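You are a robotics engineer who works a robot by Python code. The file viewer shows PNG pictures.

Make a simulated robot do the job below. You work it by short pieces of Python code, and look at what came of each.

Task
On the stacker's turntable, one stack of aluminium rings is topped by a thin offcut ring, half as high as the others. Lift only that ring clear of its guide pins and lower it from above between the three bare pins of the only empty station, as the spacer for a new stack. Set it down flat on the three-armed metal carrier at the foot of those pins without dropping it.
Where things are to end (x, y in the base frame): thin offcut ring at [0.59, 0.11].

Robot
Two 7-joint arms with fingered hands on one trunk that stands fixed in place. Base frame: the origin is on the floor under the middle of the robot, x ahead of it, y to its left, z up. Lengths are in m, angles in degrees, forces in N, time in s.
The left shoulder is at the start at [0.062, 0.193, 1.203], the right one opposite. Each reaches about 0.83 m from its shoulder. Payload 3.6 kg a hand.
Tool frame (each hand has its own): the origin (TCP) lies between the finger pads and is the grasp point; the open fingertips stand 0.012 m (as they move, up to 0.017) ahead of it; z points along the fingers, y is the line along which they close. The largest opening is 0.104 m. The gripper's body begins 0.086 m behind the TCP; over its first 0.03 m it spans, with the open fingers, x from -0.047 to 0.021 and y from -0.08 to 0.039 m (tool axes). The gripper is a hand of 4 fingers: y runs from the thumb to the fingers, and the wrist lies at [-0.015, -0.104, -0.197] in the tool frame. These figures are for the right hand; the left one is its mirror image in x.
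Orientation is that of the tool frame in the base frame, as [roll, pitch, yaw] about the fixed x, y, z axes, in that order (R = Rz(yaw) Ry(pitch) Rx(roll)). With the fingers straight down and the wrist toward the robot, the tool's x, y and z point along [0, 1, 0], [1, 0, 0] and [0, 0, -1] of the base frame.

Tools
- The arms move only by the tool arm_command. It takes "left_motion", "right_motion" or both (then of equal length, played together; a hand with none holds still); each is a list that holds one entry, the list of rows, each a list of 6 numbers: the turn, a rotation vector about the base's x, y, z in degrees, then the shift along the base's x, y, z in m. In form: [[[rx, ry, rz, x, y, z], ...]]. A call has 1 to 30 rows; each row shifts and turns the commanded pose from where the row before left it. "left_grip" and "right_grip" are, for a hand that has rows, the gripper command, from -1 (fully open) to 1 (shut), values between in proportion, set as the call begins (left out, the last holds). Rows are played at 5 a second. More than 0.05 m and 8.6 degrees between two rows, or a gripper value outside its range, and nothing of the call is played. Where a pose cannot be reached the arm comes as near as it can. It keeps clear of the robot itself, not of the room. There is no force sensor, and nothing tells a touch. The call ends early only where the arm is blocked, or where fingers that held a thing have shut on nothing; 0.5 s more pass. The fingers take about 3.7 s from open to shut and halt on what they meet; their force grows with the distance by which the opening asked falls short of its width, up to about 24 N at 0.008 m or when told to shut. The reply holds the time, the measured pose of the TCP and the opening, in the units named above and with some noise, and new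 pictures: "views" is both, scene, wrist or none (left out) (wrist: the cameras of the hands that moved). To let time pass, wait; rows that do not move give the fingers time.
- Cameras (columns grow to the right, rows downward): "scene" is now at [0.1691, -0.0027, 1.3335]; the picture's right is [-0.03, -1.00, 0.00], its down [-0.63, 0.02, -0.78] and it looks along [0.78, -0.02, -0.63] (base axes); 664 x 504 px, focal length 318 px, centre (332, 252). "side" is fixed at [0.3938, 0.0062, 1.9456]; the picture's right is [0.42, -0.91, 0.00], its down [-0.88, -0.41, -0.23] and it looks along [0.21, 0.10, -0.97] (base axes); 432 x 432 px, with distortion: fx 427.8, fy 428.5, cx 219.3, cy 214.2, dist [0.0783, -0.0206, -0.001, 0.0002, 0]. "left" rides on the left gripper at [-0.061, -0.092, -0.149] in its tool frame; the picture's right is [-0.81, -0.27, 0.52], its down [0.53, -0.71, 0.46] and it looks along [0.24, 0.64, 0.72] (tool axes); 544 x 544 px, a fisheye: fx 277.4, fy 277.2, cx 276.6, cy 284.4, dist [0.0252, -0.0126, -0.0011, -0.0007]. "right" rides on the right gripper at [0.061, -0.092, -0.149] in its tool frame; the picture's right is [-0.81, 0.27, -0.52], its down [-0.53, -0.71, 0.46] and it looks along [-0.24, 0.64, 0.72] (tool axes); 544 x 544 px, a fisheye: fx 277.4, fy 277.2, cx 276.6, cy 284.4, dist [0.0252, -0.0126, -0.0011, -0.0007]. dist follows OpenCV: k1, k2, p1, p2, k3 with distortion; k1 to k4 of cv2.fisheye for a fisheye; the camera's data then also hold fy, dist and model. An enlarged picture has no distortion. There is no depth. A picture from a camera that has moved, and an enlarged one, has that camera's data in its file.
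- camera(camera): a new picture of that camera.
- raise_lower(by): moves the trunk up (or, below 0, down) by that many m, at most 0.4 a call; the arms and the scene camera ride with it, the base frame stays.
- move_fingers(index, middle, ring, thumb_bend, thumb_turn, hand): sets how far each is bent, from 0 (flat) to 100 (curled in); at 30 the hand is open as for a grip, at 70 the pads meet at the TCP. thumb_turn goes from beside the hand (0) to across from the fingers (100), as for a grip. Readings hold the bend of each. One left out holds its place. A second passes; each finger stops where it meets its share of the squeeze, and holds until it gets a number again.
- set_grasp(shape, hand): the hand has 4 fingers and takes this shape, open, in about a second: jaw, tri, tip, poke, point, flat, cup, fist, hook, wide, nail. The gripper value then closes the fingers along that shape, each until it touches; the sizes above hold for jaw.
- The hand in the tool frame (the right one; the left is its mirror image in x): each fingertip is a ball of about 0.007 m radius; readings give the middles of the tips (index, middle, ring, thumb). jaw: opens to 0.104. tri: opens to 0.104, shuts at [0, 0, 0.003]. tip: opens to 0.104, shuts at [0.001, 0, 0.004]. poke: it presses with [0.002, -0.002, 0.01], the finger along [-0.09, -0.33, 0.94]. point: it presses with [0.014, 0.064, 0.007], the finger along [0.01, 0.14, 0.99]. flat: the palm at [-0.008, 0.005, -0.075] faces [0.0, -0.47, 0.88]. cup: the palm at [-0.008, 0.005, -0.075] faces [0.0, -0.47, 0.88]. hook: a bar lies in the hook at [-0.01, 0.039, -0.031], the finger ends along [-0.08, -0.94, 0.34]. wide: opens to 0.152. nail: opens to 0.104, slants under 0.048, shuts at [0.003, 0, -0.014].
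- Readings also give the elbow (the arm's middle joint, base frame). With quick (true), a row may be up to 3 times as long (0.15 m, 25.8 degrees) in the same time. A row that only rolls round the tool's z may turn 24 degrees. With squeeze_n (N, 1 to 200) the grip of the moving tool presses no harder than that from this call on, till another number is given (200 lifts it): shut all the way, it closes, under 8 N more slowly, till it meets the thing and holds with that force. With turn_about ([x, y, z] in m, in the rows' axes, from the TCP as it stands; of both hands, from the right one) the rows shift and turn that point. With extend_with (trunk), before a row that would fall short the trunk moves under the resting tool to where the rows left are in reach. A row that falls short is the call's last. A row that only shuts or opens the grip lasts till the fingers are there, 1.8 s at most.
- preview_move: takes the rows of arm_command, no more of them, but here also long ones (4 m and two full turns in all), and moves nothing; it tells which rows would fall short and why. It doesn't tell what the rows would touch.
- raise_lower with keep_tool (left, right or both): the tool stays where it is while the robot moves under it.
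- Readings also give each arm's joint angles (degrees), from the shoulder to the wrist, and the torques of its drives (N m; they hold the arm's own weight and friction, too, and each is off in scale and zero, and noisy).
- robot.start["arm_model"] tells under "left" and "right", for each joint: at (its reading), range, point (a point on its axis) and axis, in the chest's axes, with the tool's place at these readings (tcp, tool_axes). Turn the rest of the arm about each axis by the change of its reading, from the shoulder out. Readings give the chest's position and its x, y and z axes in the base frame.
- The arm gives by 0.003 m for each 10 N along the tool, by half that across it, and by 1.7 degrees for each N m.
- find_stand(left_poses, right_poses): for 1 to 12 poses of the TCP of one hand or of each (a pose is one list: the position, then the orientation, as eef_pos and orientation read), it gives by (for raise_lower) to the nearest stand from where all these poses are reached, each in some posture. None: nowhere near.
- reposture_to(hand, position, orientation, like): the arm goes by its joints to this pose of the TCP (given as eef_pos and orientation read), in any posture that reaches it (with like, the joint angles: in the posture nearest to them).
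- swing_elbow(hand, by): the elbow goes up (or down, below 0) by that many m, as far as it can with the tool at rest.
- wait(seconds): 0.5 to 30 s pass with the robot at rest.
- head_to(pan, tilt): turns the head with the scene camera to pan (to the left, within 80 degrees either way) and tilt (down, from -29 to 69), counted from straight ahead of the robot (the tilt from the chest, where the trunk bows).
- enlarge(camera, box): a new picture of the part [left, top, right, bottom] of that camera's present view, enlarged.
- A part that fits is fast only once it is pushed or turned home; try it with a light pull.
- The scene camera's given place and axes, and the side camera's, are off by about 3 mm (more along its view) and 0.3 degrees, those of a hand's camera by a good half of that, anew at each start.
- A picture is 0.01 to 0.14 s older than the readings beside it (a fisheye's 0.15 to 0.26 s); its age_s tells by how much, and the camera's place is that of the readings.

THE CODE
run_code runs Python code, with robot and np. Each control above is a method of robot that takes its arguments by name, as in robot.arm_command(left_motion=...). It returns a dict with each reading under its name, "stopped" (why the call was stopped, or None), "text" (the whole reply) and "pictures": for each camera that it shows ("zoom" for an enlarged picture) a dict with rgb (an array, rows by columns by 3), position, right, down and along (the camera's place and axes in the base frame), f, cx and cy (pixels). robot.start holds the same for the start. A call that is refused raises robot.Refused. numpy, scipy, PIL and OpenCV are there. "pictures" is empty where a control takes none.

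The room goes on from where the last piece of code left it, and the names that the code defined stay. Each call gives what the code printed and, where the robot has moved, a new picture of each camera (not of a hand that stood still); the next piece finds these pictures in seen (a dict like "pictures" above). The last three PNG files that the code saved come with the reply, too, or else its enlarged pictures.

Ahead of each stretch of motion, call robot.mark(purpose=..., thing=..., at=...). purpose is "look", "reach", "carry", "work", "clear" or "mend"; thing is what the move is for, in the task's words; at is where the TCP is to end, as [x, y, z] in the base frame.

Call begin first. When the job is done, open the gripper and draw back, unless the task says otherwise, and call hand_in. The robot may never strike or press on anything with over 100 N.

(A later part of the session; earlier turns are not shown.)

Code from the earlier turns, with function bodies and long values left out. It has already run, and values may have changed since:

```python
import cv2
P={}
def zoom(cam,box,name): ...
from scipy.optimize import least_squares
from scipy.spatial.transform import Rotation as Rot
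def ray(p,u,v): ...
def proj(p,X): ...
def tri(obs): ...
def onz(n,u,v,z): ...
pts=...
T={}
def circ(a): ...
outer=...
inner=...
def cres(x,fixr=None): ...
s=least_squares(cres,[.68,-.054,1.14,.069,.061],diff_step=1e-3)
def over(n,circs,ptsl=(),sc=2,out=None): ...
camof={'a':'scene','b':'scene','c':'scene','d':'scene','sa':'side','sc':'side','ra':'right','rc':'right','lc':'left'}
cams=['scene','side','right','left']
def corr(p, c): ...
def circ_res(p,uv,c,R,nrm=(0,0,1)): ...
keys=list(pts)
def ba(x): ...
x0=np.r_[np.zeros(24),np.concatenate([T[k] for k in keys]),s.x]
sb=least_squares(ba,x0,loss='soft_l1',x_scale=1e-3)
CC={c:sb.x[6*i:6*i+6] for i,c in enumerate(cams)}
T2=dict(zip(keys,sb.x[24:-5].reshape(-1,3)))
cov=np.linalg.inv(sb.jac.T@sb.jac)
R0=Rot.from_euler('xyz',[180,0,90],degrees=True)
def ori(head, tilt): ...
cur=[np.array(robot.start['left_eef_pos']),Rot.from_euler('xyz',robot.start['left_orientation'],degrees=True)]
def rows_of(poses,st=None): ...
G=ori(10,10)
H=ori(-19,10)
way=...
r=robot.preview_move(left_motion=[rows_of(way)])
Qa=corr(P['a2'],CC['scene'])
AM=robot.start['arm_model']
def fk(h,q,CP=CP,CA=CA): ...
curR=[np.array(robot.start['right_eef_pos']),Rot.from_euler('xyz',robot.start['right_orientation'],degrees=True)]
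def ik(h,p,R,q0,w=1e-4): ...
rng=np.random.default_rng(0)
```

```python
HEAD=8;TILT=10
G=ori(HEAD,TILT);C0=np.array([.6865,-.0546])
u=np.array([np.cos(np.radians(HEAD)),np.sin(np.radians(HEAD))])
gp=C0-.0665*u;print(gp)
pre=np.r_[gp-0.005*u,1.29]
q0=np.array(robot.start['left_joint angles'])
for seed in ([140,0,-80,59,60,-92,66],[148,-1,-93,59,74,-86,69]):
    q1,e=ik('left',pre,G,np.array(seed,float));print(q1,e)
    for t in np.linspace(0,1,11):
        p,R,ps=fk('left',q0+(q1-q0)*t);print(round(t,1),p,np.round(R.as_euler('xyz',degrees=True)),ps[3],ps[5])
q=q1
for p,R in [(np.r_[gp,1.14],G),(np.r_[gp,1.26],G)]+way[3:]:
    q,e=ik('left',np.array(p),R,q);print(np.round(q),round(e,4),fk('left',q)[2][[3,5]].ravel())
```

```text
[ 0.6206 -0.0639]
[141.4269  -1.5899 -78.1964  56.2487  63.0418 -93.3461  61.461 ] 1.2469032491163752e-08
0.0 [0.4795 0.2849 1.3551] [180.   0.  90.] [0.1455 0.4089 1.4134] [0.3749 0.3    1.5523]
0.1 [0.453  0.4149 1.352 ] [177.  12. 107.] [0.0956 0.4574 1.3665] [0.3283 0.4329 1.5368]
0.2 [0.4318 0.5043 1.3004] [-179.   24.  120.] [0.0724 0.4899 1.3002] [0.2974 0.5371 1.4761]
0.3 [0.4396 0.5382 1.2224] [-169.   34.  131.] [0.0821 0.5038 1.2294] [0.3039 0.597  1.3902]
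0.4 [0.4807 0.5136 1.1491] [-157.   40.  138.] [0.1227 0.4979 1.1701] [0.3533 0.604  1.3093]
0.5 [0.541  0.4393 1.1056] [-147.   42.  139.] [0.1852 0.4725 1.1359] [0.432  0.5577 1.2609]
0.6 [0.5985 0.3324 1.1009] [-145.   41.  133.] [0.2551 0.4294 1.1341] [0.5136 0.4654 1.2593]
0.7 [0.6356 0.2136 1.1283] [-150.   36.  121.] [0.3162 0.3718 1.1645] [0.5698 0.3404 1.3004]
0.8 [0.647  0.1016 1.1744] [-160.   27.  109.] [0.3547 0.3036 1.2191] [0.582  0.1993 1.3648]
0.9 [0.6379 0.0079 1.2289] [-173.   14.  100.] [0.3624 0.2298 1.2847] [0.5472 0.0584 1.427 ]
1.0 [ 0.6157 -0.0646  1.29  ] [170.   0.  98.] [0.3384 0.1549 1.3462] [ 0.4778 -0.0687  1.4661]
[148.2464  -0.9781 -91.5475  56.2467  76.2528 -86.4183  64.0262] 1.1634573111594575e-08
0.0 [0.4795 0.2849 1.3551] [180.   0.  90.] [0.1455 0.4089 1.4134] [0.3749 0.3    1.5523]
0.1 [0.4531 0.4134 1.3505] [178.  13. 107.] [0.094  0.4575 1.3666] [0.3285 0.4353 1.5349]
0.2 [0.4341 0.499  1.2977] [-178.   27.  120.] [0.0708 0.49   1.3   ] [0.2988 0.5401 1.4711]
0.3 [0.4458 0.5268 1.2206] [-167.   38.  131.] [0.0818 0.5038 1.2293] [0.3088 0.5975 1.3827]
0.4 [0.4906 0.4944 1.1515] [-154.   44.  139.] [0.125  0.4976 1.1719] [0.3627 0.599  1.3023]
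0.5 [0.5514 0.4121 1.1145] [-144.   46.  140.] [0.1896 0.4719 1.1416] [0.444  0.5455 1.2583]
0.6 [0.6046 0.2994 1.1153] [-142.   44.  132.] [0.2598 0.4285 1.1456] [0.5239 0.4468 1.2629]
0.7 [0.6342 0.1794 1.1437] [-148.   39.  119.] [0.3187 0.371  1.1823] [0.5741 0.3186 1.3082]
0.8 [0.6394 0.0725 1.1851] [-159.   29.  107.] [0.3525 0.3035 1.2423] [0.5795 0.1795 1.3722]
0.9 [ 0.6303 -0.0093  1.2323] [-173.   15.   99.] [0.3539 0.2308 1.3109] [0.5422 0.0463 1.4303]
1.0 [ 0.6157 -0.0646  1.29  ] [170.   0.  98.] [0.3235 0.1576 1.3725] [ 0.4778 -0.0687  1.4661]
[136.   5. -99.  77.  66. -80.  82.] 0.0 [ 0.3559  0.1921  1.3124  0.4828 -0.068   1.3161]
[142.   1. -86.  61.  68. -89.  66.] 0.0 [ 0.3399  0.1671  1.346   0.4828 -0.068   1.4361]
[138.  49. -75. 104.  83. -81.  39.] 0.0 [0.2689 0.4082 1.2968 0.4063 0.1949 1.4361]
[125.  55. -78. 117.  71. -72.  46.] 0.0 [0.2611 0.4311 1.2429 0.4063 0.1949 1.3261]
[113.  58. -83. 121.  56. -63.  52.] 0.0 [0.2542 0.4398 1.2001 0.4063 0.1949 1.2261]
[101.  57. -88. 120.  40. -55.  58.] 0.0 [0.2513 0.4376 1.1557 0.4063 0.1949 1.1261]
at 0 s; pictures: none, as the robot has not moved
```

```python
def fray(p,u,v):
    K=np.array([[p['f'],0,p['cx']],[0,p['fy'],p['cy']],[0,0,1]])
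    a=cv2.fisheye.undistortPoints(np.array([[[u,v]]],float),K,np.array(p['dist']))[0,0]
    d=p['along']+a[0]*p['right']+a[1]*p['down'];return p['position'],d/np.linalg.norm(d)
pl=robot.start['pictures']['left']
for uv in [(325,490),(352,530)]:
    o,d=fray(pl,*uv);print(o-d*o[2]/d[2])
zoom('left',[130,400,380,544],'lfence')
zoom('side',[0,180,160,432],'sfence')
zoom('scene',[0,40,140,220],'sleft')
P['scene0']=robot.start['pictures']['scene'];P['side0']=robot.start['pictures']['side']
print(tri([('scene0',15,96),('side0',67,64)]))
print(tri([('scene0',83,143),('side0',121,149)]))
```

```text
[0.3117 0.8924 0.    ]
[0.0394 0.8276 0.    ]
lfence {'position': array([0.3882, 0.2231, 1.5051]), 'right': array([-0.2751, -0.8099, -0.5179]), 'down': array([-0.7116,  0.5339, -0.4568]), 'along': array([ 0.6466,  0.2429, -0.7233]), 'f': 372.5, 'cx': 330.5, 'cy': -103.5, 'age_s': 0.224} (544, 544, 3)
sfence {'position': array([0.3938, 0.0062, 1.9456]), 'right': array([ 0.4168, -0.909 ,  0.    ]), 'down': array([-0.8845, -0.4056, -0.2303]), 'along': array([ 0.2093,  0.096 , -0.9731]), 'f': 746.3, 'cx': 377.3, 'cy': 59.3, 'age_s': 0.051} (432, 432, 3)
sleft {'position': array([ 0.1691, -0.0027,  1.3335]), 'right': array([-0.0306, -0.9995,  0.    ]), 'down': array([-0.6271,  0.0192, -0.7787]), 'along': array([ 0.7783, -0.0238, -0.6274]), 'f': 889.4, 'cx': 929.6, 'cy': 593.6, 'age_s': 0.027} (504, 664, 3)
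(array([0.6991, 0.4607, 1.2177]), array([0.0044, 0.0044]))
(array([0.5939, 0.3074, 1.1832]), array([0.0036, 0.0036]))
at 0 s; pictures: lfence.png, sfence.png, sleft.png
```

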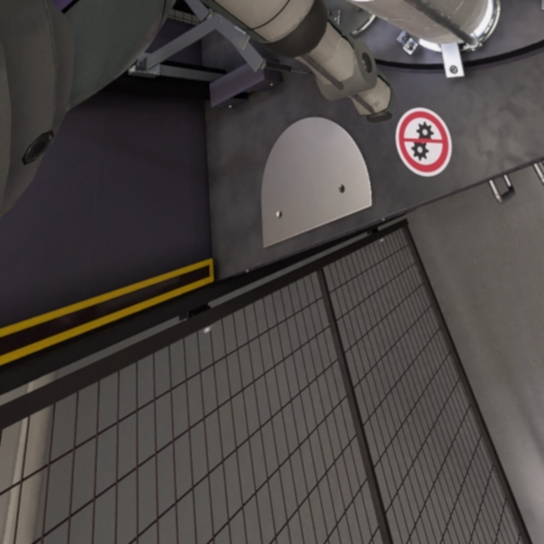

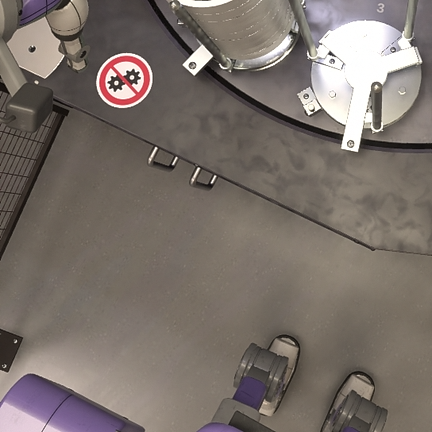

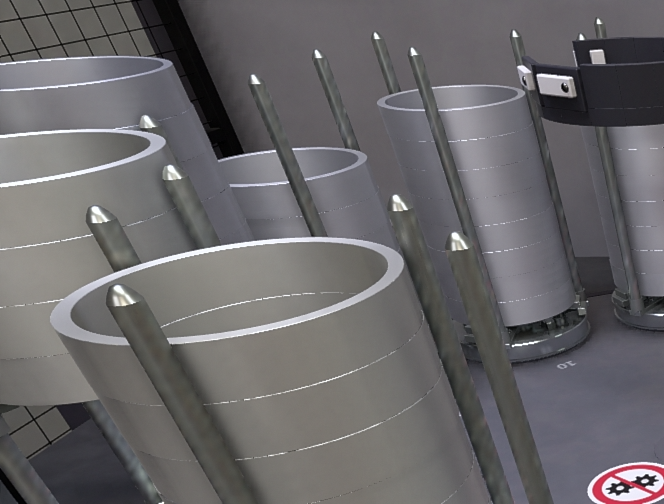

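```python
def show(r):
    print(r['stopped'],{k:r[k] for k in r if k.startswith('left') or k in('t','chest position')})
pre=np.array([.600,-.04,1.33])
q1,e=ik('left',pre,G,np.array([144,0,-80,59,65,-90,62.]));print(q1,e)
robot.mark(purpose='reach',thing='thin offcut ring',at=[float(gp[0]),float(gp[1]),1.14])
r=robot.set_grasp(shape='tri',hand='left');show(r)
try:
    r=robot.reposture_to(hand='left',position=pre.tolist(),orientation=G.as_euler('xyz',degrees=True).tolist(),like=q1.tolist());print(r['text'])
except robot.Refused as ex: print('refused',ex)
```

```text
[146.6453   1.7026 -78.9005  57.2878  68.0926 -95.2161  59.3428] 3.345260897211745e-07
None {'t': 0.9, 'left_eef_pos': [0.4792, 0.2858, 1.3553], 'left_orientation': [180.0, 0.1, 90.0], 'left_finger_gap': 0.1019, 'left_shape': 'tri', 'left_bend': [31.0, 30.0, 92.0, 30.0, 97.0], 'left_fingertips': [[-0.0082, 0.0579, 0.003], [0.0097, 0.0593, 0.0037], [0.0251, -0.0082, -0.0514], [0.0, -0.059, 0.0013]], 'left_joint angles': [8.2, 132.0, 51.0, 85.3, 114.2, -82.1, 27.6], 'left_joint torques': [9.4, 6.76, 4.65, -3.3, -0.21, 0.66, -0.05], 'left_elbow': [0.1431, 0.4075, 1.4124], 'chest position': [0.044, -0.0004, 1.2114]}
refused it found no way there; nothing moved
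at 1 s; pictures: scene, side
```

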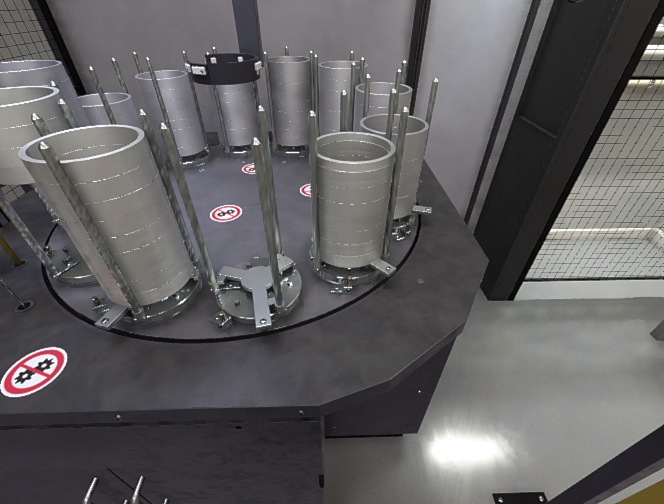

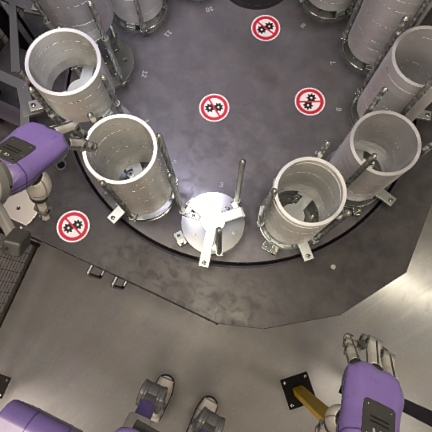

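```python
from scipy.optimize import minimize
p0=fk('left',q0)[0]
tipsT=np.array([[-.008,.058,.01],[.01,.06,.01],[0,-.06,.01]])
def evalpath(qa,qb,n=17):
    L=[fk('left',qa+(qb-qa)*t) for t in np.linspace(0,1,n)];Pp=np.array([l[0] for l in L]);a,b=Pp[0],Pp[-1]
    tt=np.clip((Pp-a)@(b-a)/max((b-a)@(b-a),1e-9),0,1);dev=np.linalg.norm(Pp-a-np.outer(tt,b-a),axis=1).max()
    dev2=np.linalg.norm(Pp-a-np.outer(np.linspace(0,1,n),b-a),axis=1).max()
    tz=min((l[0]+l[1].apply(tipsT))[:,2].min() for l in L)
    return dev,dev2,min(a[2],b[2])-Pp[:,2].min(),tz,np.linalg.norm(np.diff(Pp,axis=0),axis=1).sum()
res=[]
for pos in [(.48,.286,1.355),(.5,.22,1.33),(.46,.2,1.33),(.5,.15,1.33),(.46,.12,1.32),(.52,.1,1.31),(.5,.05,1.31),(.55,.05,1.31),(.46,.2,1.30),(.5,.15,1.30)]:
    for hd in (0,-20):
        for seed in ([135,40,-55,95,78,-95,38],[150,45,-80,95,90,-80,38],[165,48,-100,95,100,-70,38]):
            q,e=ik('left',np.array(pos),ori(hd,10),np.array(seed,float))
            if e<1e-3: ev=evalpath(q0,q);res.append((pos,hd,q,ev));print(pos,hd,np.round(q),np.round(ev,3))
```

```text
(0.48, 0.286, 1.355) 0 [ 148.   58.  -68.   96.   84. -101.   36.] [0.238 0.239 0.098 1.244 0.551]
(0.48, 0.286, 1.355) 0 [158.  60. -81.  96.  88. -96.  36.] [0.237 0.238 0.099 1.243 0.554]
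(0.48, 0.286, 1.355) 0 [169.  60. -97.  96.  94. -89.  36.] [0.236 0.236 0.101 1.241 0.562]
(0.48, 0.286, 1.355) -20 [ 136.   57.  -50.   90.   89. -102.   15.] [0.234 0.235 0.086 1.255 0.535]
(0.48, 0.286, 1.355) -20 [153.  62. -76.  90.  99. -91.  15.] [0.234 0.234 0.087 1.252 0.539]
(0.48, 0.286, 1.355) -20 [169.  62. -98.  90. 107. -83.  13.] [0.233 0.234 0.092 1.246 0.55 ]
(0.5, 0.22, 1.33) 0 [ 139.   50.  -60.  100.   77. -104.   45.] [0.23  0.254 0.096 1.217 0.595]
(0.5, 0.22, 1.33) 0 [157.  53. -86. 100.  87. -91.  47.] [0.225 0.247 0.091 1.223 0.589]
(0.5, 0.22, 1.33) 0 [ 170.   53. -102.  100.   93.  -83.   47.] [0.223 0.244 0.091 1.223 0.591]
(0.5, 0.22, 1.33) -20 [132.  52. -52.  96.  86. -98.  25.] [0.222 0.248 0.082 1.235 0.573]
(0.5, 0.22, 1.33) -20 [151.  57. -78.  96.  96. -85.  24.] [0.219 0.244 0.078 1.238 0.569]
(0.5, 0.22, 1.33) -20 [166.  57. -99.  96. 104. -76.  23.] [0.219 0.241 0.079 1.236 0.573]
(0.46, 0.2, 1.33) 0 [ 142.   51.  -60.  108.   82. -107.   53.] [0.213 0.238 0.086 1.226 0.559]
(0.46, 0.2, 1.33) 0 [159.  54. -83. 108.  90. -95.  54.] [0.211 0.233 0.079 1.234 0.555]
(0.46, 0.2, 1.33) 0 [169.  54. -96. 108.  94. -88.  53.] [0.209 0.232 0.078 1.236 0.557]
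(0.46, 0.2, 1.33) -20 [ 134.   53.  -50.  104.   89. -100.   33.] [0.205 0.231 0.072 1.246 0.535]
(0.46, 0.2, 1.33) -20 [153.  59. -77. 104.  98. -87.  32.] [0.204 0.229 0.066 1.25  0.535]
(0.46, 0.2, 1.33) -20 [169.  59. -98. 104. 105. -78.  30.] [0.205 0.229 0.066 1.25  0.542]
(0.5, 0.15, 1.33) 0 [ 142.   41.  -65.  101.   77. -104.   55.] [0.224 0.271 0.106 1.203 0.653]
(0.5, 0.15, 1.33) 0 [157.  44. -86. 101.  87. -92.  56.] [0.216 0.261 0.097 1.213 0.636]
(0.5, 0.15, 1.33) 0 [ 169.   44. -102.  101.   94.  -82.   56.] [0.21  0.254 0.092 1.219 0.63 ]
(0.5, 0.15, 1.33) -20 [136.  44. -57.  98.  84. -96.  35.] [0.214 0.265 0.091 1.226 0.628]
(0.5, 0.15, 1.33) -20 [153.  49. -82.  98.  95. -83.  35.] [0.209 0.255 0.082 1.237 0.614]
(0.5, 0.15, 1.33) -20 [166.  49. -99.  98. 103. -74.  33.] [0.206 0.251 0.079 1.238 0.61 ]
(0.46, 0.12, 1.32) 0 [ 143.   40.  -64.  109.   80. -107.   64.] [0.208 0.256 0.092 1.205 0.629]
(0.46, 0.12, 1.32) 0 [160.  43. -86. 109.  89. -93.  66.] [0.199 0.247 0.078 1.221 0.61 ]
(0.46, 0.12, 1.32) 0 [170.  43. -98. 109.  94. -86.  65.] [0.195 0.241 0.071 1.229 0.605]
(0.46, 0.12, 1.32) -20 [136.  44. -56. 108.  86. -99.  44.] [0.198 0.25  0.077 1.229 0.603]
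(0.46, 0.12, 1.32) -20 [153.  49. -78. 108.  95. -85.  44.] [0.193 0.243 0.065 1.244 0.591]
(0.46, 0.12, 1.32) -20 [169.  49. -99. 108. 103. -74.  43.] [0.189 0.238 0.058 1.249 0.587]
(0.52, 0.1, 1.31) 0 [ 138.   33.  -65.   99.   72. -104.   59.] [0.232 0.294 0.112 1.175 0.723]
(0.52, 0.1, 1.31) 0 [153.  37. -86.  99.  83. -90.  62.] [0.22  0.279 0.097 1.19  0.695]
(0.52, 0.1, 1.31) 0 [ 166.   36. -103.   99.   92.  -79.   62.] [0.21  0.268 0.088 1.201 0.681]
(0.52, 0.1, 1.31) -20 [132.  37. -57.  98.  78. -95.  39.] [0.221 0.287 0.096 1.2   0.697]
(0.52, 0.1, 1.31) -20 [149.  42. -81.  98.  90. -80.  40.] [0.211 0.273 0.081 1.216 0.673]
(0.52, 0.1, 1.31) -20 [ 163.   42. -101.   98.  100.  -69.   39.] [0.204 0.265 0.074 1.225 0.66 ]
(0.5, 0.05, 1.31) 0 [ 140.   27.  -66.  100.   72. -106.   66.] [0.228 0.301 0.116 1.167 0.759]
(0.5, 0.05, 1.31) 0 [155.  30. -86. 100.  84. -92.  69.] [0.211 0.284 0.094 1.191 0.723]
(0.5, 0.05, 1.31) 0 [ 169.   29. -104.  100.   95.  -78.   69.] [0.201 0.268 0.08  1.207 0.702]
(0.5, 0.05, 1.31) -20 [135.  32. -60. 100.  78. -96.  47.] [0.216 0.294 0.098 1.194 0.731]
(0.5, 0.05, 1.31) -20 [151.  36. -81. 100.  89. -81.  49.] [0.203 0.279 0.079 1.216 0.703]
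(0.5, 0.05, 1.31) -20 [ 165.   36. -100.  100.   99.  -69.   48.] [0.196 0.269 0.068 1.229 0.685]
(0.55, 0.05, 1.31) 0 [ 137.   24.  -66.   89.   67. -102.   58.] [0.25  0.33  0.135 1.148 0.829]
(0.55, 0.05, 1.31) 0 [152.  27. -87.  89.  81. -88.  62.] [0.232 0.308 0.115 1.169 0.787]
(0.55, 0.05, 1.31) 0 [ 165.   25. -106.   89.   93.  -76.   63.] [0.219 0.292 0.103 1.183 0.764]
(0.55, 0.05, 1.31) -20 [134.  28. -61.  89.  74. -92.  39.] [0.237 0.322 0.115 1.177 0.797]
(0.55, 0.05, 1.31) -20 [148.  32. -83.  89.  88. -79.  42.] [0.224 0.303 0.099 1.195 0.764]
(0.55, 0.05, 1.31) -20 [ 160.   32. -101.   89.   99.  -67.   41.] [0.213 0.291 0.089 1.207 0.742]
(0.46, 0.2, 1.3) 0 [ 138.   54.  -60.  114.   81. -104.   55.] [0.21  0.23  0.067 1.215 0.542]
(0.46, 0.2, 1.3) 0 [161.  57. -90. 114.  89. -90.  56.] [0.208 0.227 0.06  1.225 0.542]
(0.46, 0.2, 1.3) 0 [ 170.   57. -100.  114.   92.  -85.   56.] [0.207 0.226 0.058 1.226 0.544]
(0.46, 0.2, 1.3) -20 [130.  57. -51. 110.  88. -97.  34.] [0.2   0.221 0.052 1.234 0.515]
(0.46, 0.2, 1.3) -20 [150.  62. -78. 110.  96. -84.  33.] [0.2   0.222 0.047 1.239 0.52 ]
(0.46, 0.2, 1.3) -20 [ 168.   62. -100.  110.  102.  -75.   32.] [0.203 0.224 0.047 1.238 0.531]
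(0.5, 0.15, 1.3) 0 [ 136.   43.  -62.  106.   74. -104.   57.] [0.222 0.265 0.09  1.189 0.638]
(0.5, 0.15, 1.3) 0 [154.  47. -85. 106.  84. -90.  59.] [0.214 0.255 0.077 1.203 0.621]
(0.5, 0.15, 1.3) 0 [ 168.   46. -104.  106.   91.  -79.   60.] [0.208 0.248 0.072 1.209 0.615]
(0.5, 0.15, 1.3) -20 [130.  46. -55. 104.  82. -95.  36.] [0.212 0.257 0.074 1.214 0.611]
(0.5, 0.15, 1.3) -20 [149.  52. -80. 104.  92. -81.  37.] [0.206 0.25  0.063 1.225 0.6  ]
(0.5, 0.15, 1.3) -20 [ 164.   51. -100.  104.  100.  -71.   36.] [0.204 0.246 0.059 1.228 0.597]
at 1 s; pictures: none, as the robot has not moved
```

```python
pre=np.array([.600,-.04,1.30])
qE,e=ik('left',pre,G,np.array([148,0,-88,59,70,-88,62.]));print(qE,e)
lo,hi=np.array(AM['left']['range']).T
def path2(qm,n=8):
    return [fk('left',q) for q in np.r_[np.linspace(q0,qm,n)[:-1],np.linspace(qm,qE,n)]]
def cost(qm):
    L=path2(qm);Pp=np.array([l[0] for l in L]);W=np.array([l[2][5] for l in L])
    c=np.linalg.norm(np.diff(Pp,axis=0),axis=1).sum()+.12*sum((L[i+1][1]*L[i][1].inv()).magnitude() for i in range(len(L)-1))
    tz=np.array([(l[0]+l[1].apply(tipsT))[:,2].min() for l in L])
    c+=200*(np.clip(1.275-tz,0,None)**2).sum()+200*(np.clip(.28-W[:,0],0,None)**2).sum()
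    return c
o=minimize(lambda x:cost(x*50),(q0+qE)/100,method='SLSQP',bounds=list(zip((lo+12)/50,(hi-12)/50)),options=dict(maxiter=40))
qm=o.x*50;print(qm,o.fun)
for l in path2(qm): print(l[0],np.round(l[1].as_euler('xyz',degrees=True)),l[2][3],l[2][5])
print(evalpath(q0,qm),evalpath(qm,qE))
```

```text
[147.4203   4.8016 -86.4498  64.4495  73.088  -90.9518  65.2747] 1.485260254106112e-08
[ 96.6785  79.0891 -27.0331 123.0893  99.5866 -54.321   56.2646] 0.934281719909326
[0.4795 0.2849 1.3551] [180.   0.  90.] [0.1455 0.4089 1.4134] [0.3749 0.3    1.5523]
[0.4588 0.3385 1.359 ] [174.   6.  97.] [0.0989 0.4389 1.3926] [0.3321 0.3556 1.5425]
[0.4431 0.3727 1.349 ] [170.  13. 101.] [0.0653 0.4641 1.3585] [0.2985 0.3999 1.5175]
[0.4371 0.3829 1.3317] [167.  21. 102.] [0.0483 0.4837 1.317 ] [0.2787 0.4278 1.4831]
[0.4408 0.367  1.3158] [164.  29.  98.] [0.0495 0.497  1.2746] [0.2735 0.4359 1.4473]
[0.4486 0.3258 1.3085] [159.  36.  91.] [0.0676 0.5035 1.2381] [0.2796 0.4231 1.418 ]
[0.4515 0.2634 1.3125] [153.  41.  79.] [0.0993 0.5032 1.2134] [0.2901 0.391  1.4   ]
[0.4402 0.1869 1.3243] [147.  42.  65.] [0.139  0.496  1.2048] [0.2964 0.3435 1.3938]
[0.4832 0.169  1.3199] [152.  46.  68.] [0.1947 0.4762 1.201 ] [0.3493 0.3304 1.3975]
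[0.5215 0.1341 1.3106] [161.  46.  73.] [0.2465 0.4455 1.2113] [0.3994 0.2955 1.4059]
[0.5516 0.0892 1.2991] [169.  42.  78.] [0.2897 0.4055 1.2339] [0.4403 0.2416 1.419 ]
[0.5729 0.0431 1.2877] [175.  34.  83.] [0.3208 0.3578 1.2655] [0.4675 0.1745 1.4349]
[0.587  0.0038 1.2803] [177.  23.  87.] [0.3375 0.3044 1.3021] [0.4794 0.1006 1.4508]
[ 0.5961 -0.0239  1.2824] [176.  12.  91.] [0.339  0.2475 1.3391] [0.4768 0.0262 1.4649]
[ 0.6  -0.04  1.3 ] [170.  -0.  98.] [0.3261 0.1892 1.3719] [ 0.4621 -0.0441  1.4761]
(np.float64(0.10940199201987894), np.float64(0.14500323202221876), np.float64(0.01581227348329528), np.float64(1.2831363422771573), np.float64(0.3263086806143566)) (np.float64(0.037848178657902104), np.float64(0.04941562699623177), np.float64(0.02027410539092367), np.float64(1.2675854846427108), np.float64(0.30387564230028785))
at 1 s; pictures: none, as the robot has not moved
```

```python
pre=np.array([.607,-.033,1.305])
qE,e=ik('left',pre,G,qE);print(qE,evalpath(qm,qE))
pm,Rm_,_=fk('left',qm)
try:
    r=robot.reposture_to(hand='left',position=pm.tolist(),orientation=Rm_.as_euler('xyz',degrees=True).tolist(),like=qm.tolist());show(r)
    ev=evalpath(np.array(r['left_joint angles']),qE);print(ev)
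    if r['stopped'] is None and ev[3]>1.245:
        r=robot.reposture_to(hand='left',position=pre.tolist(),orientation=G.as_euler('xyz',degrees=True).tolist(),like=qE.tolist());print(r['text'])
except robot.Refused as ex: print('refused',ex)
```

```text
[147.4366   4.8828 -86.3037  62.3952  73.0152 -90.4649  63.1916] (np.float64(0.038809801463888856), np.float64(0.05107475730698053), np.float64(0.022644561329644652), np.float64(1.2702048471578944), np.float64(0.30414721326993505))
None {'t': 2.8, 'left_eef_pos': [0.4416, 0.1867, 1.3243], 'left_orientation': [146.4, 42.1, 65.3], 'left_finger_gap': 0.1019, 'left_shape': 'tri', 'left_bend': [31.0, 30.0, 95.0, 30.0, 97.0], 'left_fingertips': [[-0.0082, 0.0579, 0.003], [0.0097, 0.0593, 0.0037], [0.0251, -0.0072, -0.0557], [-0.0006, -0.0599, 0.0016]], 'left_joint angles': [45.3, 117.2, 3.6, 123.2, 144.5, -21.1, 24.2], 'left_joint torques': [5.29, 7.75, 5.39, -3.84, 0.2, 0.91, -0.13], 'left_elbow': [0.0409, 0.4668, 1.3473], 'chest position': [0.044, -0.0005, 1.2118]}
(np.float64(0.13071089888870138), np.float64(0.16069264635983666), np.float64(0.0683911301150748), np.float64(1.2193951936184748), np.float64(0.5193000009847484))
at 3 s; pictures: scene, left, side
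```

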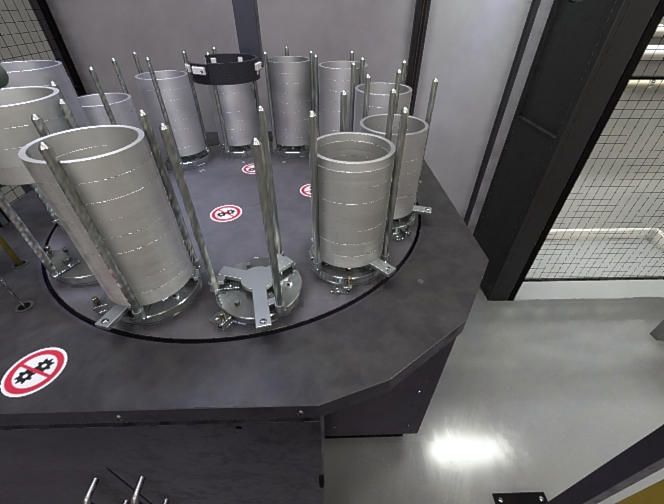

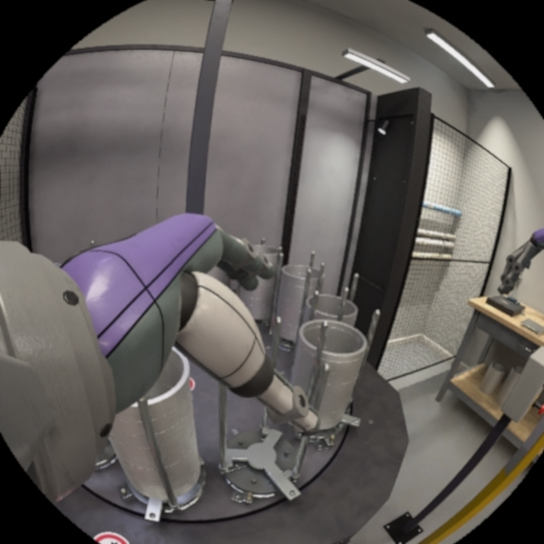

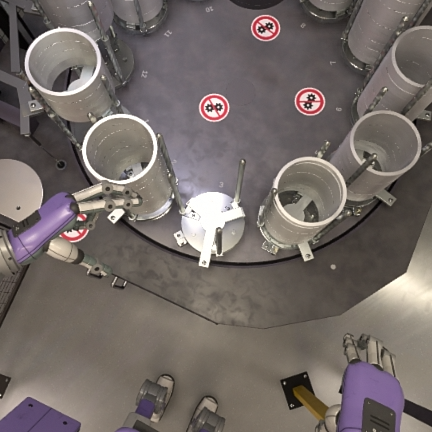

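```python
def upd(r):
    global cur,last
    last=r;cur=[np.array(r['left_eef_pos']),Rot.from_euler('xyz',r['left_orientation'],degrees=True)]
upd(r)
way=[(pre,G),(np.r_[gp,1.25],G),(np.r_[gp,1.14],G)]
print(robot.preview_move(left_motion=[rows_of(way)])['text'])
q=np.array(r['left_joint angles']);pa,Ra,_=fk('left',q)
def null(q):
    J=[]
    a,A,_=fk('left',q)
    for i in range(7):
        d=np.zeros(7);d[i]=.01;b,B,_=fk('left',q+d);J.append(np.r_[b-a,.3*(B*A.inv()).as_rotvec()])
    return np.linalg.svd(np.array(J).T)[2][-1]
dprev=qm-q
for i in range(14):
    n=null(q);n*=np.sign(n@dprev);dprev=n;q,e=ik('left',pa,Ra,q+10*n);print(np.round(q),fk('left',q)[2][3],np.round(evalpath(q,qE),3))
```

```text
left hand would fall short: row 1, 2, 3 (row 1: joint 2 at its end (1 is at the shoulder); short by 0.089 m and 17.0 degrees; another posture of the arm reaches the last pose; with extend_with the robot looks for a place from which the rows are in reach)
left fingertips at the last pose, as now bent (base frame): [[0.677, -0.064, 1.147], [0.676, -0.047, 1.146], [0.599, -0.041, 1.194], [0.561, -0.072, 1.128]]
[ 45. 114.   6. 123. 138. -23.  30.] [0.0452 0.4749 1.337 ] [0.134 0.161 0.068 1.22  0.519]
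[ 44. 111.   9. 123. 131. -25.  36.] [0.0518 0.481  1.3239] [0.137 0.161 0.067 1.22  0.519]
[ 42. 108.  12. 123. 125. -28.  41.] [0.0598 0.4868 1.3096] [0.139 0.161 0.067 1.22  0.52 ]
[ 39. 105.  17. 123. 120. -31.  45.] [0.0683 0.4915 1.2953] [0.142 0.163 0.068 1.219 0.525]
[ 34. 102.  24. 123. 116. -34.  47.] [0.0763 0.4948 1.2829] [0.147 0.167 0.07  1.216 0.537]
[ 29. 100.  31. 123. 113. -36.  49.] [0.0829 0.4969 1.2731] [0.153 0.176 0.074 1.212 0.556]
[ 22.  98.  38. 123. 111. -38.  50.] [0.0882 0.4981 1.2656] [0.162 0.187 0.079 1.206 0.581]
[ 16.  97.  46. 123. 110. -39.  51.] [0.0923 0.4988 1.2599] [0.172 0.2   0.086 1.2   0.611]
[  9.  97.  53. 123. 109. -41.  52.] [0.0957 0.4993 1.2554] [0.182 0.215 0.093 1.193 0.643]
[  2.  96.  60. 123. 108. -42.  52.] [0.0985 0.4996 1.2516] [0.193 0.231 0.1   1.184 0.677]
[ -5.  96.  67. 123. 108. -42.  53.] [0.1011 0.4998 1.2484] [0.205 0.248 0.108 1.175 0.713]
[-11.  96.  75. 123. 107. -43.  53.] [0.1033 0.4999 1.2455] [0.218 0.265 0.117 1.165 0.75 ]
[-18.  95.  82. 123. 106. -44.  53.] [0.1055 0.5    1.2428] [0.232 0.282 0.127 1.155 0.788]
[-25.  95.  89. 123. 106. -44.  54.] [0.1076 0.5    1.2401] [0.246 0.3   0.136 1.145 0.826]
at 3 s; pictures: scene, side
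```

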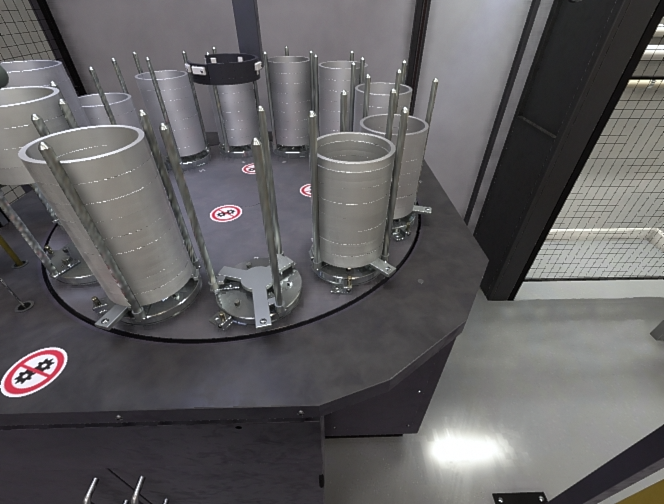

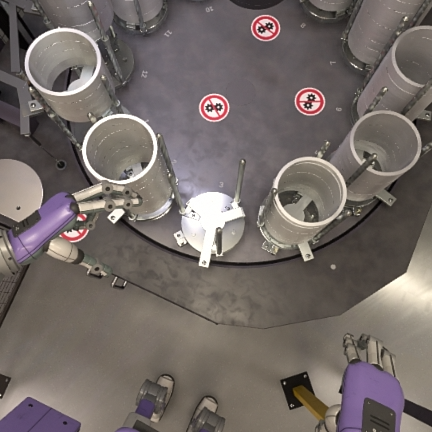

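```python
qa=np.array(r['left_joint angles'])
for pos in [(.607,-.033,1.29),(.58,-.01,1.30),(.56,.0,1.30),(.54,.03,1.31),(.52,.06,1.31),(.5,.09,1.31)]:
    for eu in ([170,0,98],[165,10,88],[160,20,80]):
        R=Rot.from_euler('xyz',eu,degrees=True)
        for seed in ([115,10,-40,95,60,-95,58],[140,25,-75,95,85,-80,58],[165,28,-105,95,110,-70,58]):
            q,e=ik('left',np.array(pos),R,np.array(seed,float))
            if e<1e-3: print(pos,eu,np.round(q),np.round(evalpath(qa,q),3))
```

```text
(0.607, -0.033, 1.29) [170, 0, 98] [ 135.    3.  -67.   66.   54. -101.   60.] [0.15  0.174 0.07  1.207 0.531]
(0.607, -0.033, 1.29) [170, 0, 98] [146.   6. -87.  66.  73. -90.  65.] [0.127 0.155 0.063 1.209 0.508]
(0.607, -0.033, 1.29) [170, 0, 98] [ 162.    3. -114.   66.   98.  -73.   67.] [0.105 0.136 0.065 1.202 0.526]
(0.607, -0.033, 1.29) [165, 10, 88] [124.  10. -54.  80.  47. -96.  58.] [0.137 0.167 0.058 1.214 0.49 ]
(0.607, -0.033, 1.29) [165, 10, 88] [142.  17. -82.  80.  70. -79.  68.] [0.108 0.146 0.042 1.236 0.458]
(0.607, -0.033, 1.29) [165, 10, 88] [ 161.   15. -112.   80.   91.  -59.   72.] [0.09  0.129 0.036 1.241 0.469]
(0.607, -0.033, 1.29) [160, 20, 80] [115.  14. -45.  89.  46. -89.  57.] [0.126 0.159 0.048 1.218 0.462]
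(0.607, -0.033, 1.29) [160, 20, 80] [136.  25. -77.  89.  67. -69.  70.] [0.102 0.145 0.031 1.242 0.438]
(0.607, -0.033, 1.29) [160, 20, 80] [ 158.   24. -109.   89.   85.  -48.   77.] [0.088 0.132 0.02  1.252 0.439]
(0.58, -0.01, 1.3) [170, 0, 98] [ 136.    9.  -67.   75.   58. -105.   63.] [0.128 0.152 0.07  1.216 0.465]
(0.58, -0.01, 1.3) [170, 0, 98] [148.  12. -86.  75.  74. -93.  68.] [0.105 0.136 0.059 1.223 0.445]
(0.58, -0.01, 1.3) [170, 0, 98] [ 165.    9. -112.   75.   96.  -75.   70.] [0.084 0.119 0.055 1.224 0.465]
(0.58, -0.01, 1.3) [165, 10, 88] [ 124.   14.  -52.   88.   50. -101.   60.] [0.12  0.149 0.062 1.219 0.433]
(0.58, -0.01, 1.3) [165, 10, 88] [143.  22. -81.  88.  71. -82.  70.] [0.09  0.13  0.042 1.245 0.403]
(0.58, -0.01, 1.3) [165, 10, 88] [ 164.   21. -110.   88.   91.  -62.   74.] [0.073 0.115 0.032 1.256 0.416]
(0.58, -0.01, 1.3) [160, 20, 80] [115.  18. -43.  95.  49. -93.  58.] [0.109 0.142 0.053 1.223 0.407]
(0.58, -0.01, 1.3) [160, 20, 80] [138.  30. -77.  95.  70. -71.  72.] [0.084 0.128 0.031 1.251 0.385]
(0.58, -0.01, 1.3) [160, 20, 80] [ 160.   30. -107.   95.   85.  -50.   77.] [0.072 0.118 0.017 1.263 0.388]
(0.56, 0.0, 1.3) [170, 0, 98] [ 136.   12.  -66.   82.   59. -107.   66.] [0.115 0.14  0.069 1.217 0.428]
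(0.56, 0.0, 1.3) [170, 0, 98] [149.  15. -86.  82.  76. -94.  71.] [0.09  0.123 0.055 1.227 0.407]
(0.56, 0.0, 1.3) [170, 0, 98] [ 167.   13. -112.   82.   96.  -76.   73.] [0.071 0.109 0.048 1.231 0.431]
(0.56, 0.0, 1.3) [165, 10, 88] [ 124.   17.  -52.   93.   52. -103.   62.] [0.109 0.137 0.062 1.219 0.399]
(0.56, 0.0, 1.3) [165, 10, 88] [143.  25. -79.  93.  72. -84.  72.] [0.079 0.119 0.041 1.246 0.371]
(0.56, 0.0, 1.3) [165, 10, 88] [ 165.   24. -108.   93.   89.  -64.   76.] [0.065 0.106 0.028 1.259 0.383]
(0.56, 0.0, 1.3) [160, 20, 80] [114.  20. -41. 101.  50. -96.  60.] [0.1   0.131 0.055 1.221 0.375]
(0.56, 0.0, 1.3) [160, 20, 80] [138.  33. -75. 101.  70. -73.  74.] [0.073 0.118 0.031 1.251 0.353]
(0.56, 0.0, 1.3) [160, 20, 80] [ 161.   33. -106.  101.   84.  -52.   79.] [0.064 0.109 0.015 1.265 0.358]
(0.54, 0.03, 1.31) [170, 0, 98] [ 139.   18.  -67.   88.   64. -109.   67.] [0.1   0.123 0.071 1.227 0.375]
(0.54, 0.03, 1.31) [170, 0, 98] [151.  21. -85.  88.  78. -96.  72.] [0.077 0.11  0.057 1.237 0.36 ]
(0.54, 0.03, 1.31) [170, 0, 98] [ 170.   19. -111.   88.   96.  -77.   73.] [0.063 0.097 0.047 1.245 0.387]
(0.54, 0.03, 1.31) [165, 10, 88] [ 126.   23.  -52.   98.   58. -104.   64.] [0.093 0.121 0.063 1.229 0.347]
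(0.54, 0.03, 1.31) [165, 10, 88] [145.  31. -77.  98.  74. -86.  72.] [0.067 0.107 0.044 1.252 0.326]
(0.54, 0.03, 1.31) [165, 10, 88] [ 168.   30. -108.   98.   91.  -65.   74.] [0.058 0.094 0.028 1.269 0.343]
(0.54, 0.03, 1.31) [160, 20, 80] [114.  24. -38. 105.  54. -99.  60.] [0.087 0.118 0.057 1.228 0.327]
(0.54, 0.03, 1.31) [160, 20, 80] [138.  38. -72. 105.  73. -75.  72.] [0.062 0.106 0.034 1.256 0.308]
(0.54, 0.03, 1.31) [160, 20, 80] [ 164.   39. -106.  105.   86.  -54.   77.] [0.058 0.098 0.016 1.274 0.316]
(0.52, 0.06, 1.31) [170, 0, 98] [ 140.   25.  -67.   95.   68. -109.   69.] [0.088 0.108 0.069 1.229 0.325]
(0.52, 0.06, 1.31) [170, 0, 98] [152.  27. -84.  95.  79. -98.  72.] [0.068 0.096 0.056 1.239 0.314]
(0.52, 0.06, 1.31) [170, 0, 98] [ 170.   26. -108.   95.   94.  -80.   73.] [0.056 0.085 0.044 1.249 0.339]
(0.52, 0.06, 1.31) [165, 10, 88] [ 125.   28.  -48.  104.   60. -107.   64.] [0.085 0.108 0.063 1.228 0.303]
(0.52, 0.06, 1.31) [165, 10, 88] [145.  37. -76. 104.  76. -87.  71.] [0.059 0.094 0.043 1.252 0.282]
(0.52, 0.06, 1.31) [165, 10, 88] [ 166.   37. -103.  104.   88.  -70.   74.] [0.053 0.085 0.028 1.268 0.293]
(0.52, 0.06, 1.31) [160, 20, 80] [ 112.   28.  -34.  110.   58. -102.   60.] [0.077 0.104 0.055 1.23  0.281]
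(0.52, 0.06, 1.31) [160, 20, 80] [134.  43. -65. 110.  73. -79.  70.] [0.056 0.094 0.036 1.253 0.266]
(0.52, 0.06, 1.31) [160, 20, 80] [ 166.   45. -106.  110.   87.  -55.   75.] [0.054 0.088 0.015 1.274 0.276]
(0.5, 0.09, 1.31) [170, 0, 98] [ 140.   30.  -65.  101.   71. -111.   69.] [0.082 0.097 0.068 1.23  0.284]
(0.5, 0.09, 1.31) [170, 0, 98] [155.  34. -85. 101.  82. -97.  73.] [0.061 0.083 0.053 1.242 0.275]
(0.5, 0.09, 1.31) [170, 0, 98] [ 170.   32. -105.  101.   93.  -84.   73.] [0.052 0.075 0.044 1.251 0.296]
(0.5, 0.09, 1.31) [165, 10, 88] [ 125.   34.  -47.  109.   65. -108.   64.] [0.077 0.096 0.06  1.231 0.26 ]
(0.5, 0.09, 1.31) [165, 10, 88] [146.  43. -75. 109.  79. -89.  70.] [0.054 0.083 0.042 1.251 0.243]
(0.5, 0.09, 1.31) [165, 10, 88] [ 170.   43. -105.  109.   91.  -69.   72.] [0.05  0.075 0.026 1.268 0.262]
(0.5, 0.09, 1.31) [160, 20, 80] [ 112.   34.  -32.  114.   63. -103.   61.] [0.068 0.09  0.051 1.234 0.238]
(0.5, 0.09, 1.31) [160, 20, 80] [137.  50. -66. 114.  78. -78.  69.] [0.049 0.082 0.032 1.256 0.225]
(0.5, 0.09, 1.31) [160, 20, 80] [ 168.   52. -105.  114.   89.  -57.   72.] [0.052 0.079 0.015 1.273 0.239]
at 3 s; pictures: none, as the robot has not moved
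```

```python
try:
    r=robot.reposture_to(hand='left',position=[.56,0,1.31],orientation=[162,17,84],like=[152,30,-92,97,80,-65,76]);print(r['text']);upd(r)
    way=[(np.r_[gp,1.26],G),(np.r_[gp,1.14],G),(np.r_[gp,1.26],G),([.531,.136,1.26],H),([.531,.136,1.15],H),([.531,.136,1.05],H),([.531,.136,.945],H)]
    print(robot.preview_move(left_motion=[rows_of(way)])['text'])
except robot.Refused as ex: print('refused',ex)
```

```text
refused it found no way there; nothing moved
at 3 s; pictures: scene, side
```

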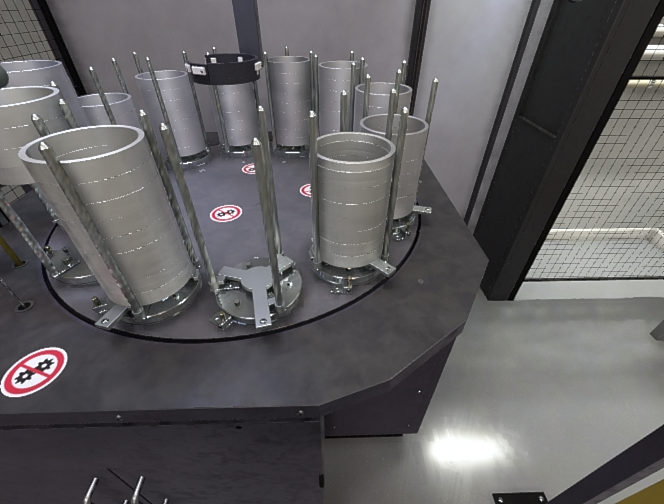

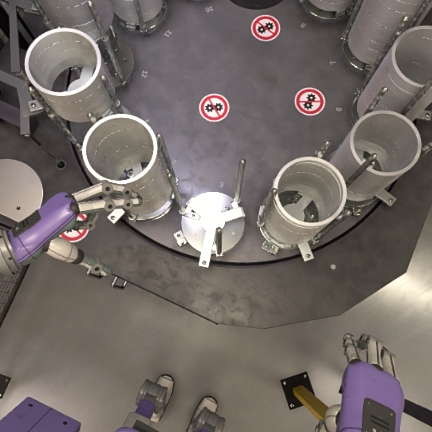

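```python
done=False
for pos,eu in [((.60,0,1.31),[160,22,82]),((.58,.02,1.31),[158,28,78]),((.55,.05,1.31),[160,22,80]),((.54,.06,1.31),[156,30,75]),((.52,.08,1.31),[158,26,78]),((.50,.09,1.31),[154,32,73])]:
    R=Rot.from_euler('xyz',eu,degrees=True)
    for seed in ([150,30,-90,97,80,-65,76],[165,30,-108,97,86,-52,78],[135,30,-70,97,68,-72,72]):
        q,e=ik('left',np.array(pos),R,np.array(seed,float))
        try:
            r=robot.reposture_to(hand='left',position=list(pos),orientation=eu,like=q.tolist());print(pos,eu,q);print(r['text']);upd(r);done=True;break
        except robot.Refused as ex: print('refused',pos,np.round(q),np.round(evalpath(qa,q),3),ex)
    if done:break
if done:
    way=[(np.r_[gp,1.26],G),(np.r_[gp,1.14],G),(np.r_[gp,1.26],G),([.531,.136,1.26],H),([.531,.136,1.15],H),([.531,.136,1.05],H),([.531,.136,.945],H)]
    print(robot.preview_move(left_motion=[rows_of(way)])['text'])
```

```text
refused (0.6, 0, 1.31) [148.  31. -91.  91.  77. -61.  73.] [0.088 0.13  0.029 1.265 0.397] it found no way there; nothing moved
refused (0.6, 0, 1.31) [ 160.   29. -109.   91.   87.  -49.   75.] [0.083 0.123 0.024 1.269 0.405] it found no way there; nothing moved
refused (0.6, 0, 1.31) [135.  29. -72.  91.  68. -73.  69.] [0.097 0.136 0.039 1.252 0.402] it found no way there; nothing moved
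refused (0.58, 0.02, 1.31) [146.  39. -88.  99.  78. -56.  75.] [0.077 0.12  0.021 1.27  0.353] it found no way there; nothing moved
refused (0.58, 0.02, 1.31) [ 160.   38. -108.   99.   86.  -44.   77.] [0.075 0.115 0.015 1.275 0.359] it found no way there; nothing moved
refused (0.58, 0.02, 1.31) [131.  37. -68.  99.  70. -68.  71.] [0.082 0.124 0.032 1.258 0.354] it found no way there; nothing moved
refused (0.55, 0.05, 1.31) [150.  43. -89. 104.  81. -62.  72.] [0.063 0.102 0.023 1.267 0.3  ] it found no way there; nothing moved
refused (0.55, 0.05, 1.31) [ 165.   42. -109.  104.   88.  -51.   73.] [0.063 0.098 0.016 1.273 0.312] it found no way there; nothing moved
refused (0.55, 0.05, 1.31) [134.  41. -68. 104.  73. -75.  69.] [0.067 0.105 0.034 1.255 0.301] it found no way there; nothing moved
refused (0.54, 0.06, 1.31) [146.  51. -87. 109.  81. -54.  74.] [0.061 0.1   0.016 1.272 0.278] it found no way there; nothing moved
refused (0.54, 0.06, 1.31) [ 163.   49. -108.  109.   87.  -43.   75.] [0.063 0.097 0.009 1.277 0.286] it found no way there; nothing moved
refused (0.54, 0.06, 1.31) [125.  46. -59. 109.  72. -69.  70.] [0.061 0.1   0.029 1.257 0.274] it found no way there; nothing moved
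refused (0.52, 0.08, 1.31) [149.  53. -86. 112.  82. -60.  73.] [0.055 0.089 0.019 1.269 0.246] it found no way there; nothing moved
refused (0.52, 0.08, 1.31) [ 168.   51. -110.  112.   89.  -48.   74.] [0.057 0.087 0.011 1.276 0.261] it found no way there; nothing moved
refused (0.52, 0.08, 1.31) [131.  50. -63. 112.  76. -73.  70.] [0.053 0.089 0.03  1.258 0.243] it found no way there; nothing moved
refused (0.5, 0.09, 1.31) [147.  60. -85. 118.  83. -53.  74.] [0.051 0.083 0.013 1.273 0.219] it found no way there; nothing moved
refused (0.5, 0.09, 1.31) [ 169.   59. -112.  118.   89.  -41.   75.] [0.056 0.084 0.005 1.278 0.233] it found no way there; nothing moved
refused (0.5, 0.09, 1.31) [124.  56. -56. 118.  77. -67.  71.] [0.045 0.08  0.024 1.261 0.21 ] it found no way there; nothing moved
at 3 s; pictures: scene, side
```

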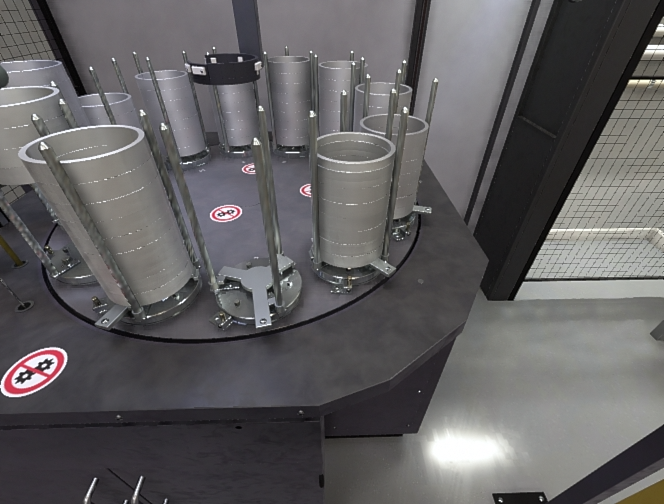

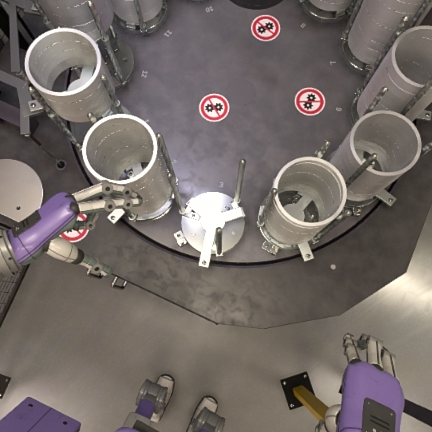

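```python
done=False
for pos,eu in [((.607,-.033,1.305),[170,0,98]),((.607,-.02,1.305),[165,10,88]),((.60,0,1.31),[160,22,82]),((.56,.0,1.31),[165,10,88]),((.58,.0,1.36),[160,20,82])]:
    try:
        r=robot.reposture_to(hand='left',position=list(pos),orientation=eu);print(pos,eu);print(r['text']);upd(r);done=True;break
    except robot.Refused as ex: print('refused',pos,ex)
if done:
    way=[(np.r_[gp,1.26],G),(np.r_[gp,1.14],G),(np.r_[gp,1.26],G),([.531,.136,1.26],H),([.531,.136,1.15],H),([.531,.136,1.05],H),([.531,.136,.945],H)]
    print(robot.preview_move(left_motion=[rows_of(way)])['text'])
```

```text
refused (0.607, -0.033, 1.305) it found no way there; nothing moved
refused (0.607, -0.02, 1.305) it found no way there; nothing moved
refused (0.6, 0, 1.31) it found no way there; nothing moved
refused (0.56, 0.0, 1.31) it found no way there; nothing moved
refused (0.58, 0.0, 1.36) it found no way there; nothing moved
at 3 s; pictures: scene, side
```

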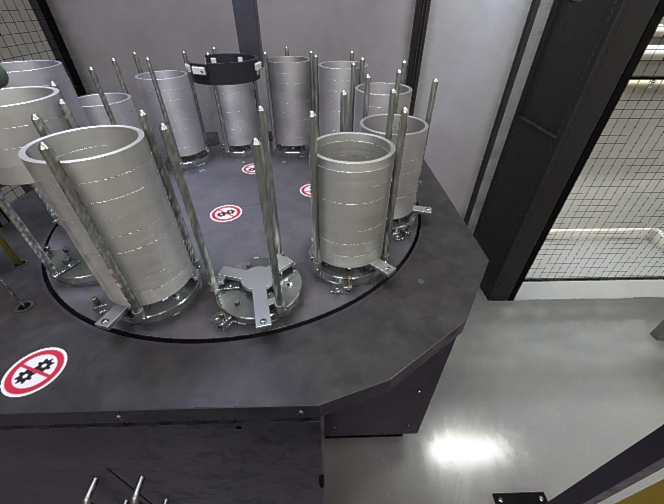

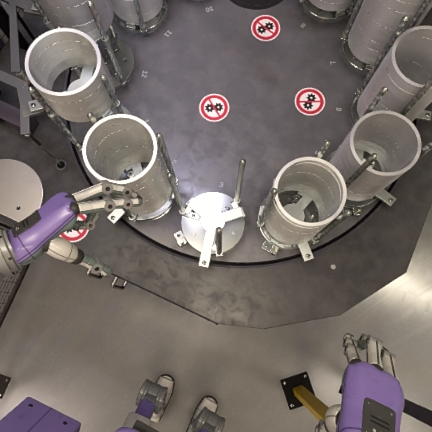

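```python
import time
t0=time.time()
def pose6(p,R): return [float(v) for v in np.r_[p,R.as_euler('xyz',degrees=True)]]
for p,R in [(np.r_[gp,1.26],G),(np.r_[gp,1.14],G),([.531,.136,1.26],H),([.531,.136,.945],H),([.56,0,1.31],Rot.from_euler('xyz',[162,17,84],degrees=True))]:
    print(p,robot.preview_move(left_motion=[rows_of([(p,R)])])['text'].split('\n')[0])
    print('   L',robot.find_stand(left_poses=[pose6(p,R)])['text'],'| R',robot.find_stand(right_poses=[pose6(p,R)])['text'])
print(time.time()-t0)
```

```text
[ 0.6206 -0.0639  1.26  ] left hand would fall short: row 1 (row 1: joint 2 at its end (1 is at the shoulder); short by 0.11 m and 18.0 degrees; another posture of the arm reaches the last pose; with extend_with the robot looks for a place from which the rows are in reach)
   L by: 0.0 | R by: 0.0
[ 0.6206 -0.0639  1.14  ] left hand would fall short: row 1 (row 1: joint 2 at its end (1 is at the shoulder); short by 0.112 m and 16.0 degrees; another posture of the arm reaches the last pose; with extend_with the robot looks for a place from which the rows are in reach)
   L by: 0.0 | R by: 0.0
[0.531, 0.136, 1.26] every row is in reach
   L by: 0.0 | R by: 0.0
[0.531, 0.136, 0.945] every row is in reach
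   L by: 0.0 | R by: -0.2
[0.56, 0, 1.31] left hand would fall short: row 1 (row 1: joint 2 at its end (1 is at the shoulder); short by 0.008 m and 1.0 degrees; another posture of the arm reaches the last pose; with extend_with the robot looks for a place from which the rows are in reach)
   L by: 0.0 | R by: 0.0
3.6988370418548584
at 3 s; pictures: scene, side
```

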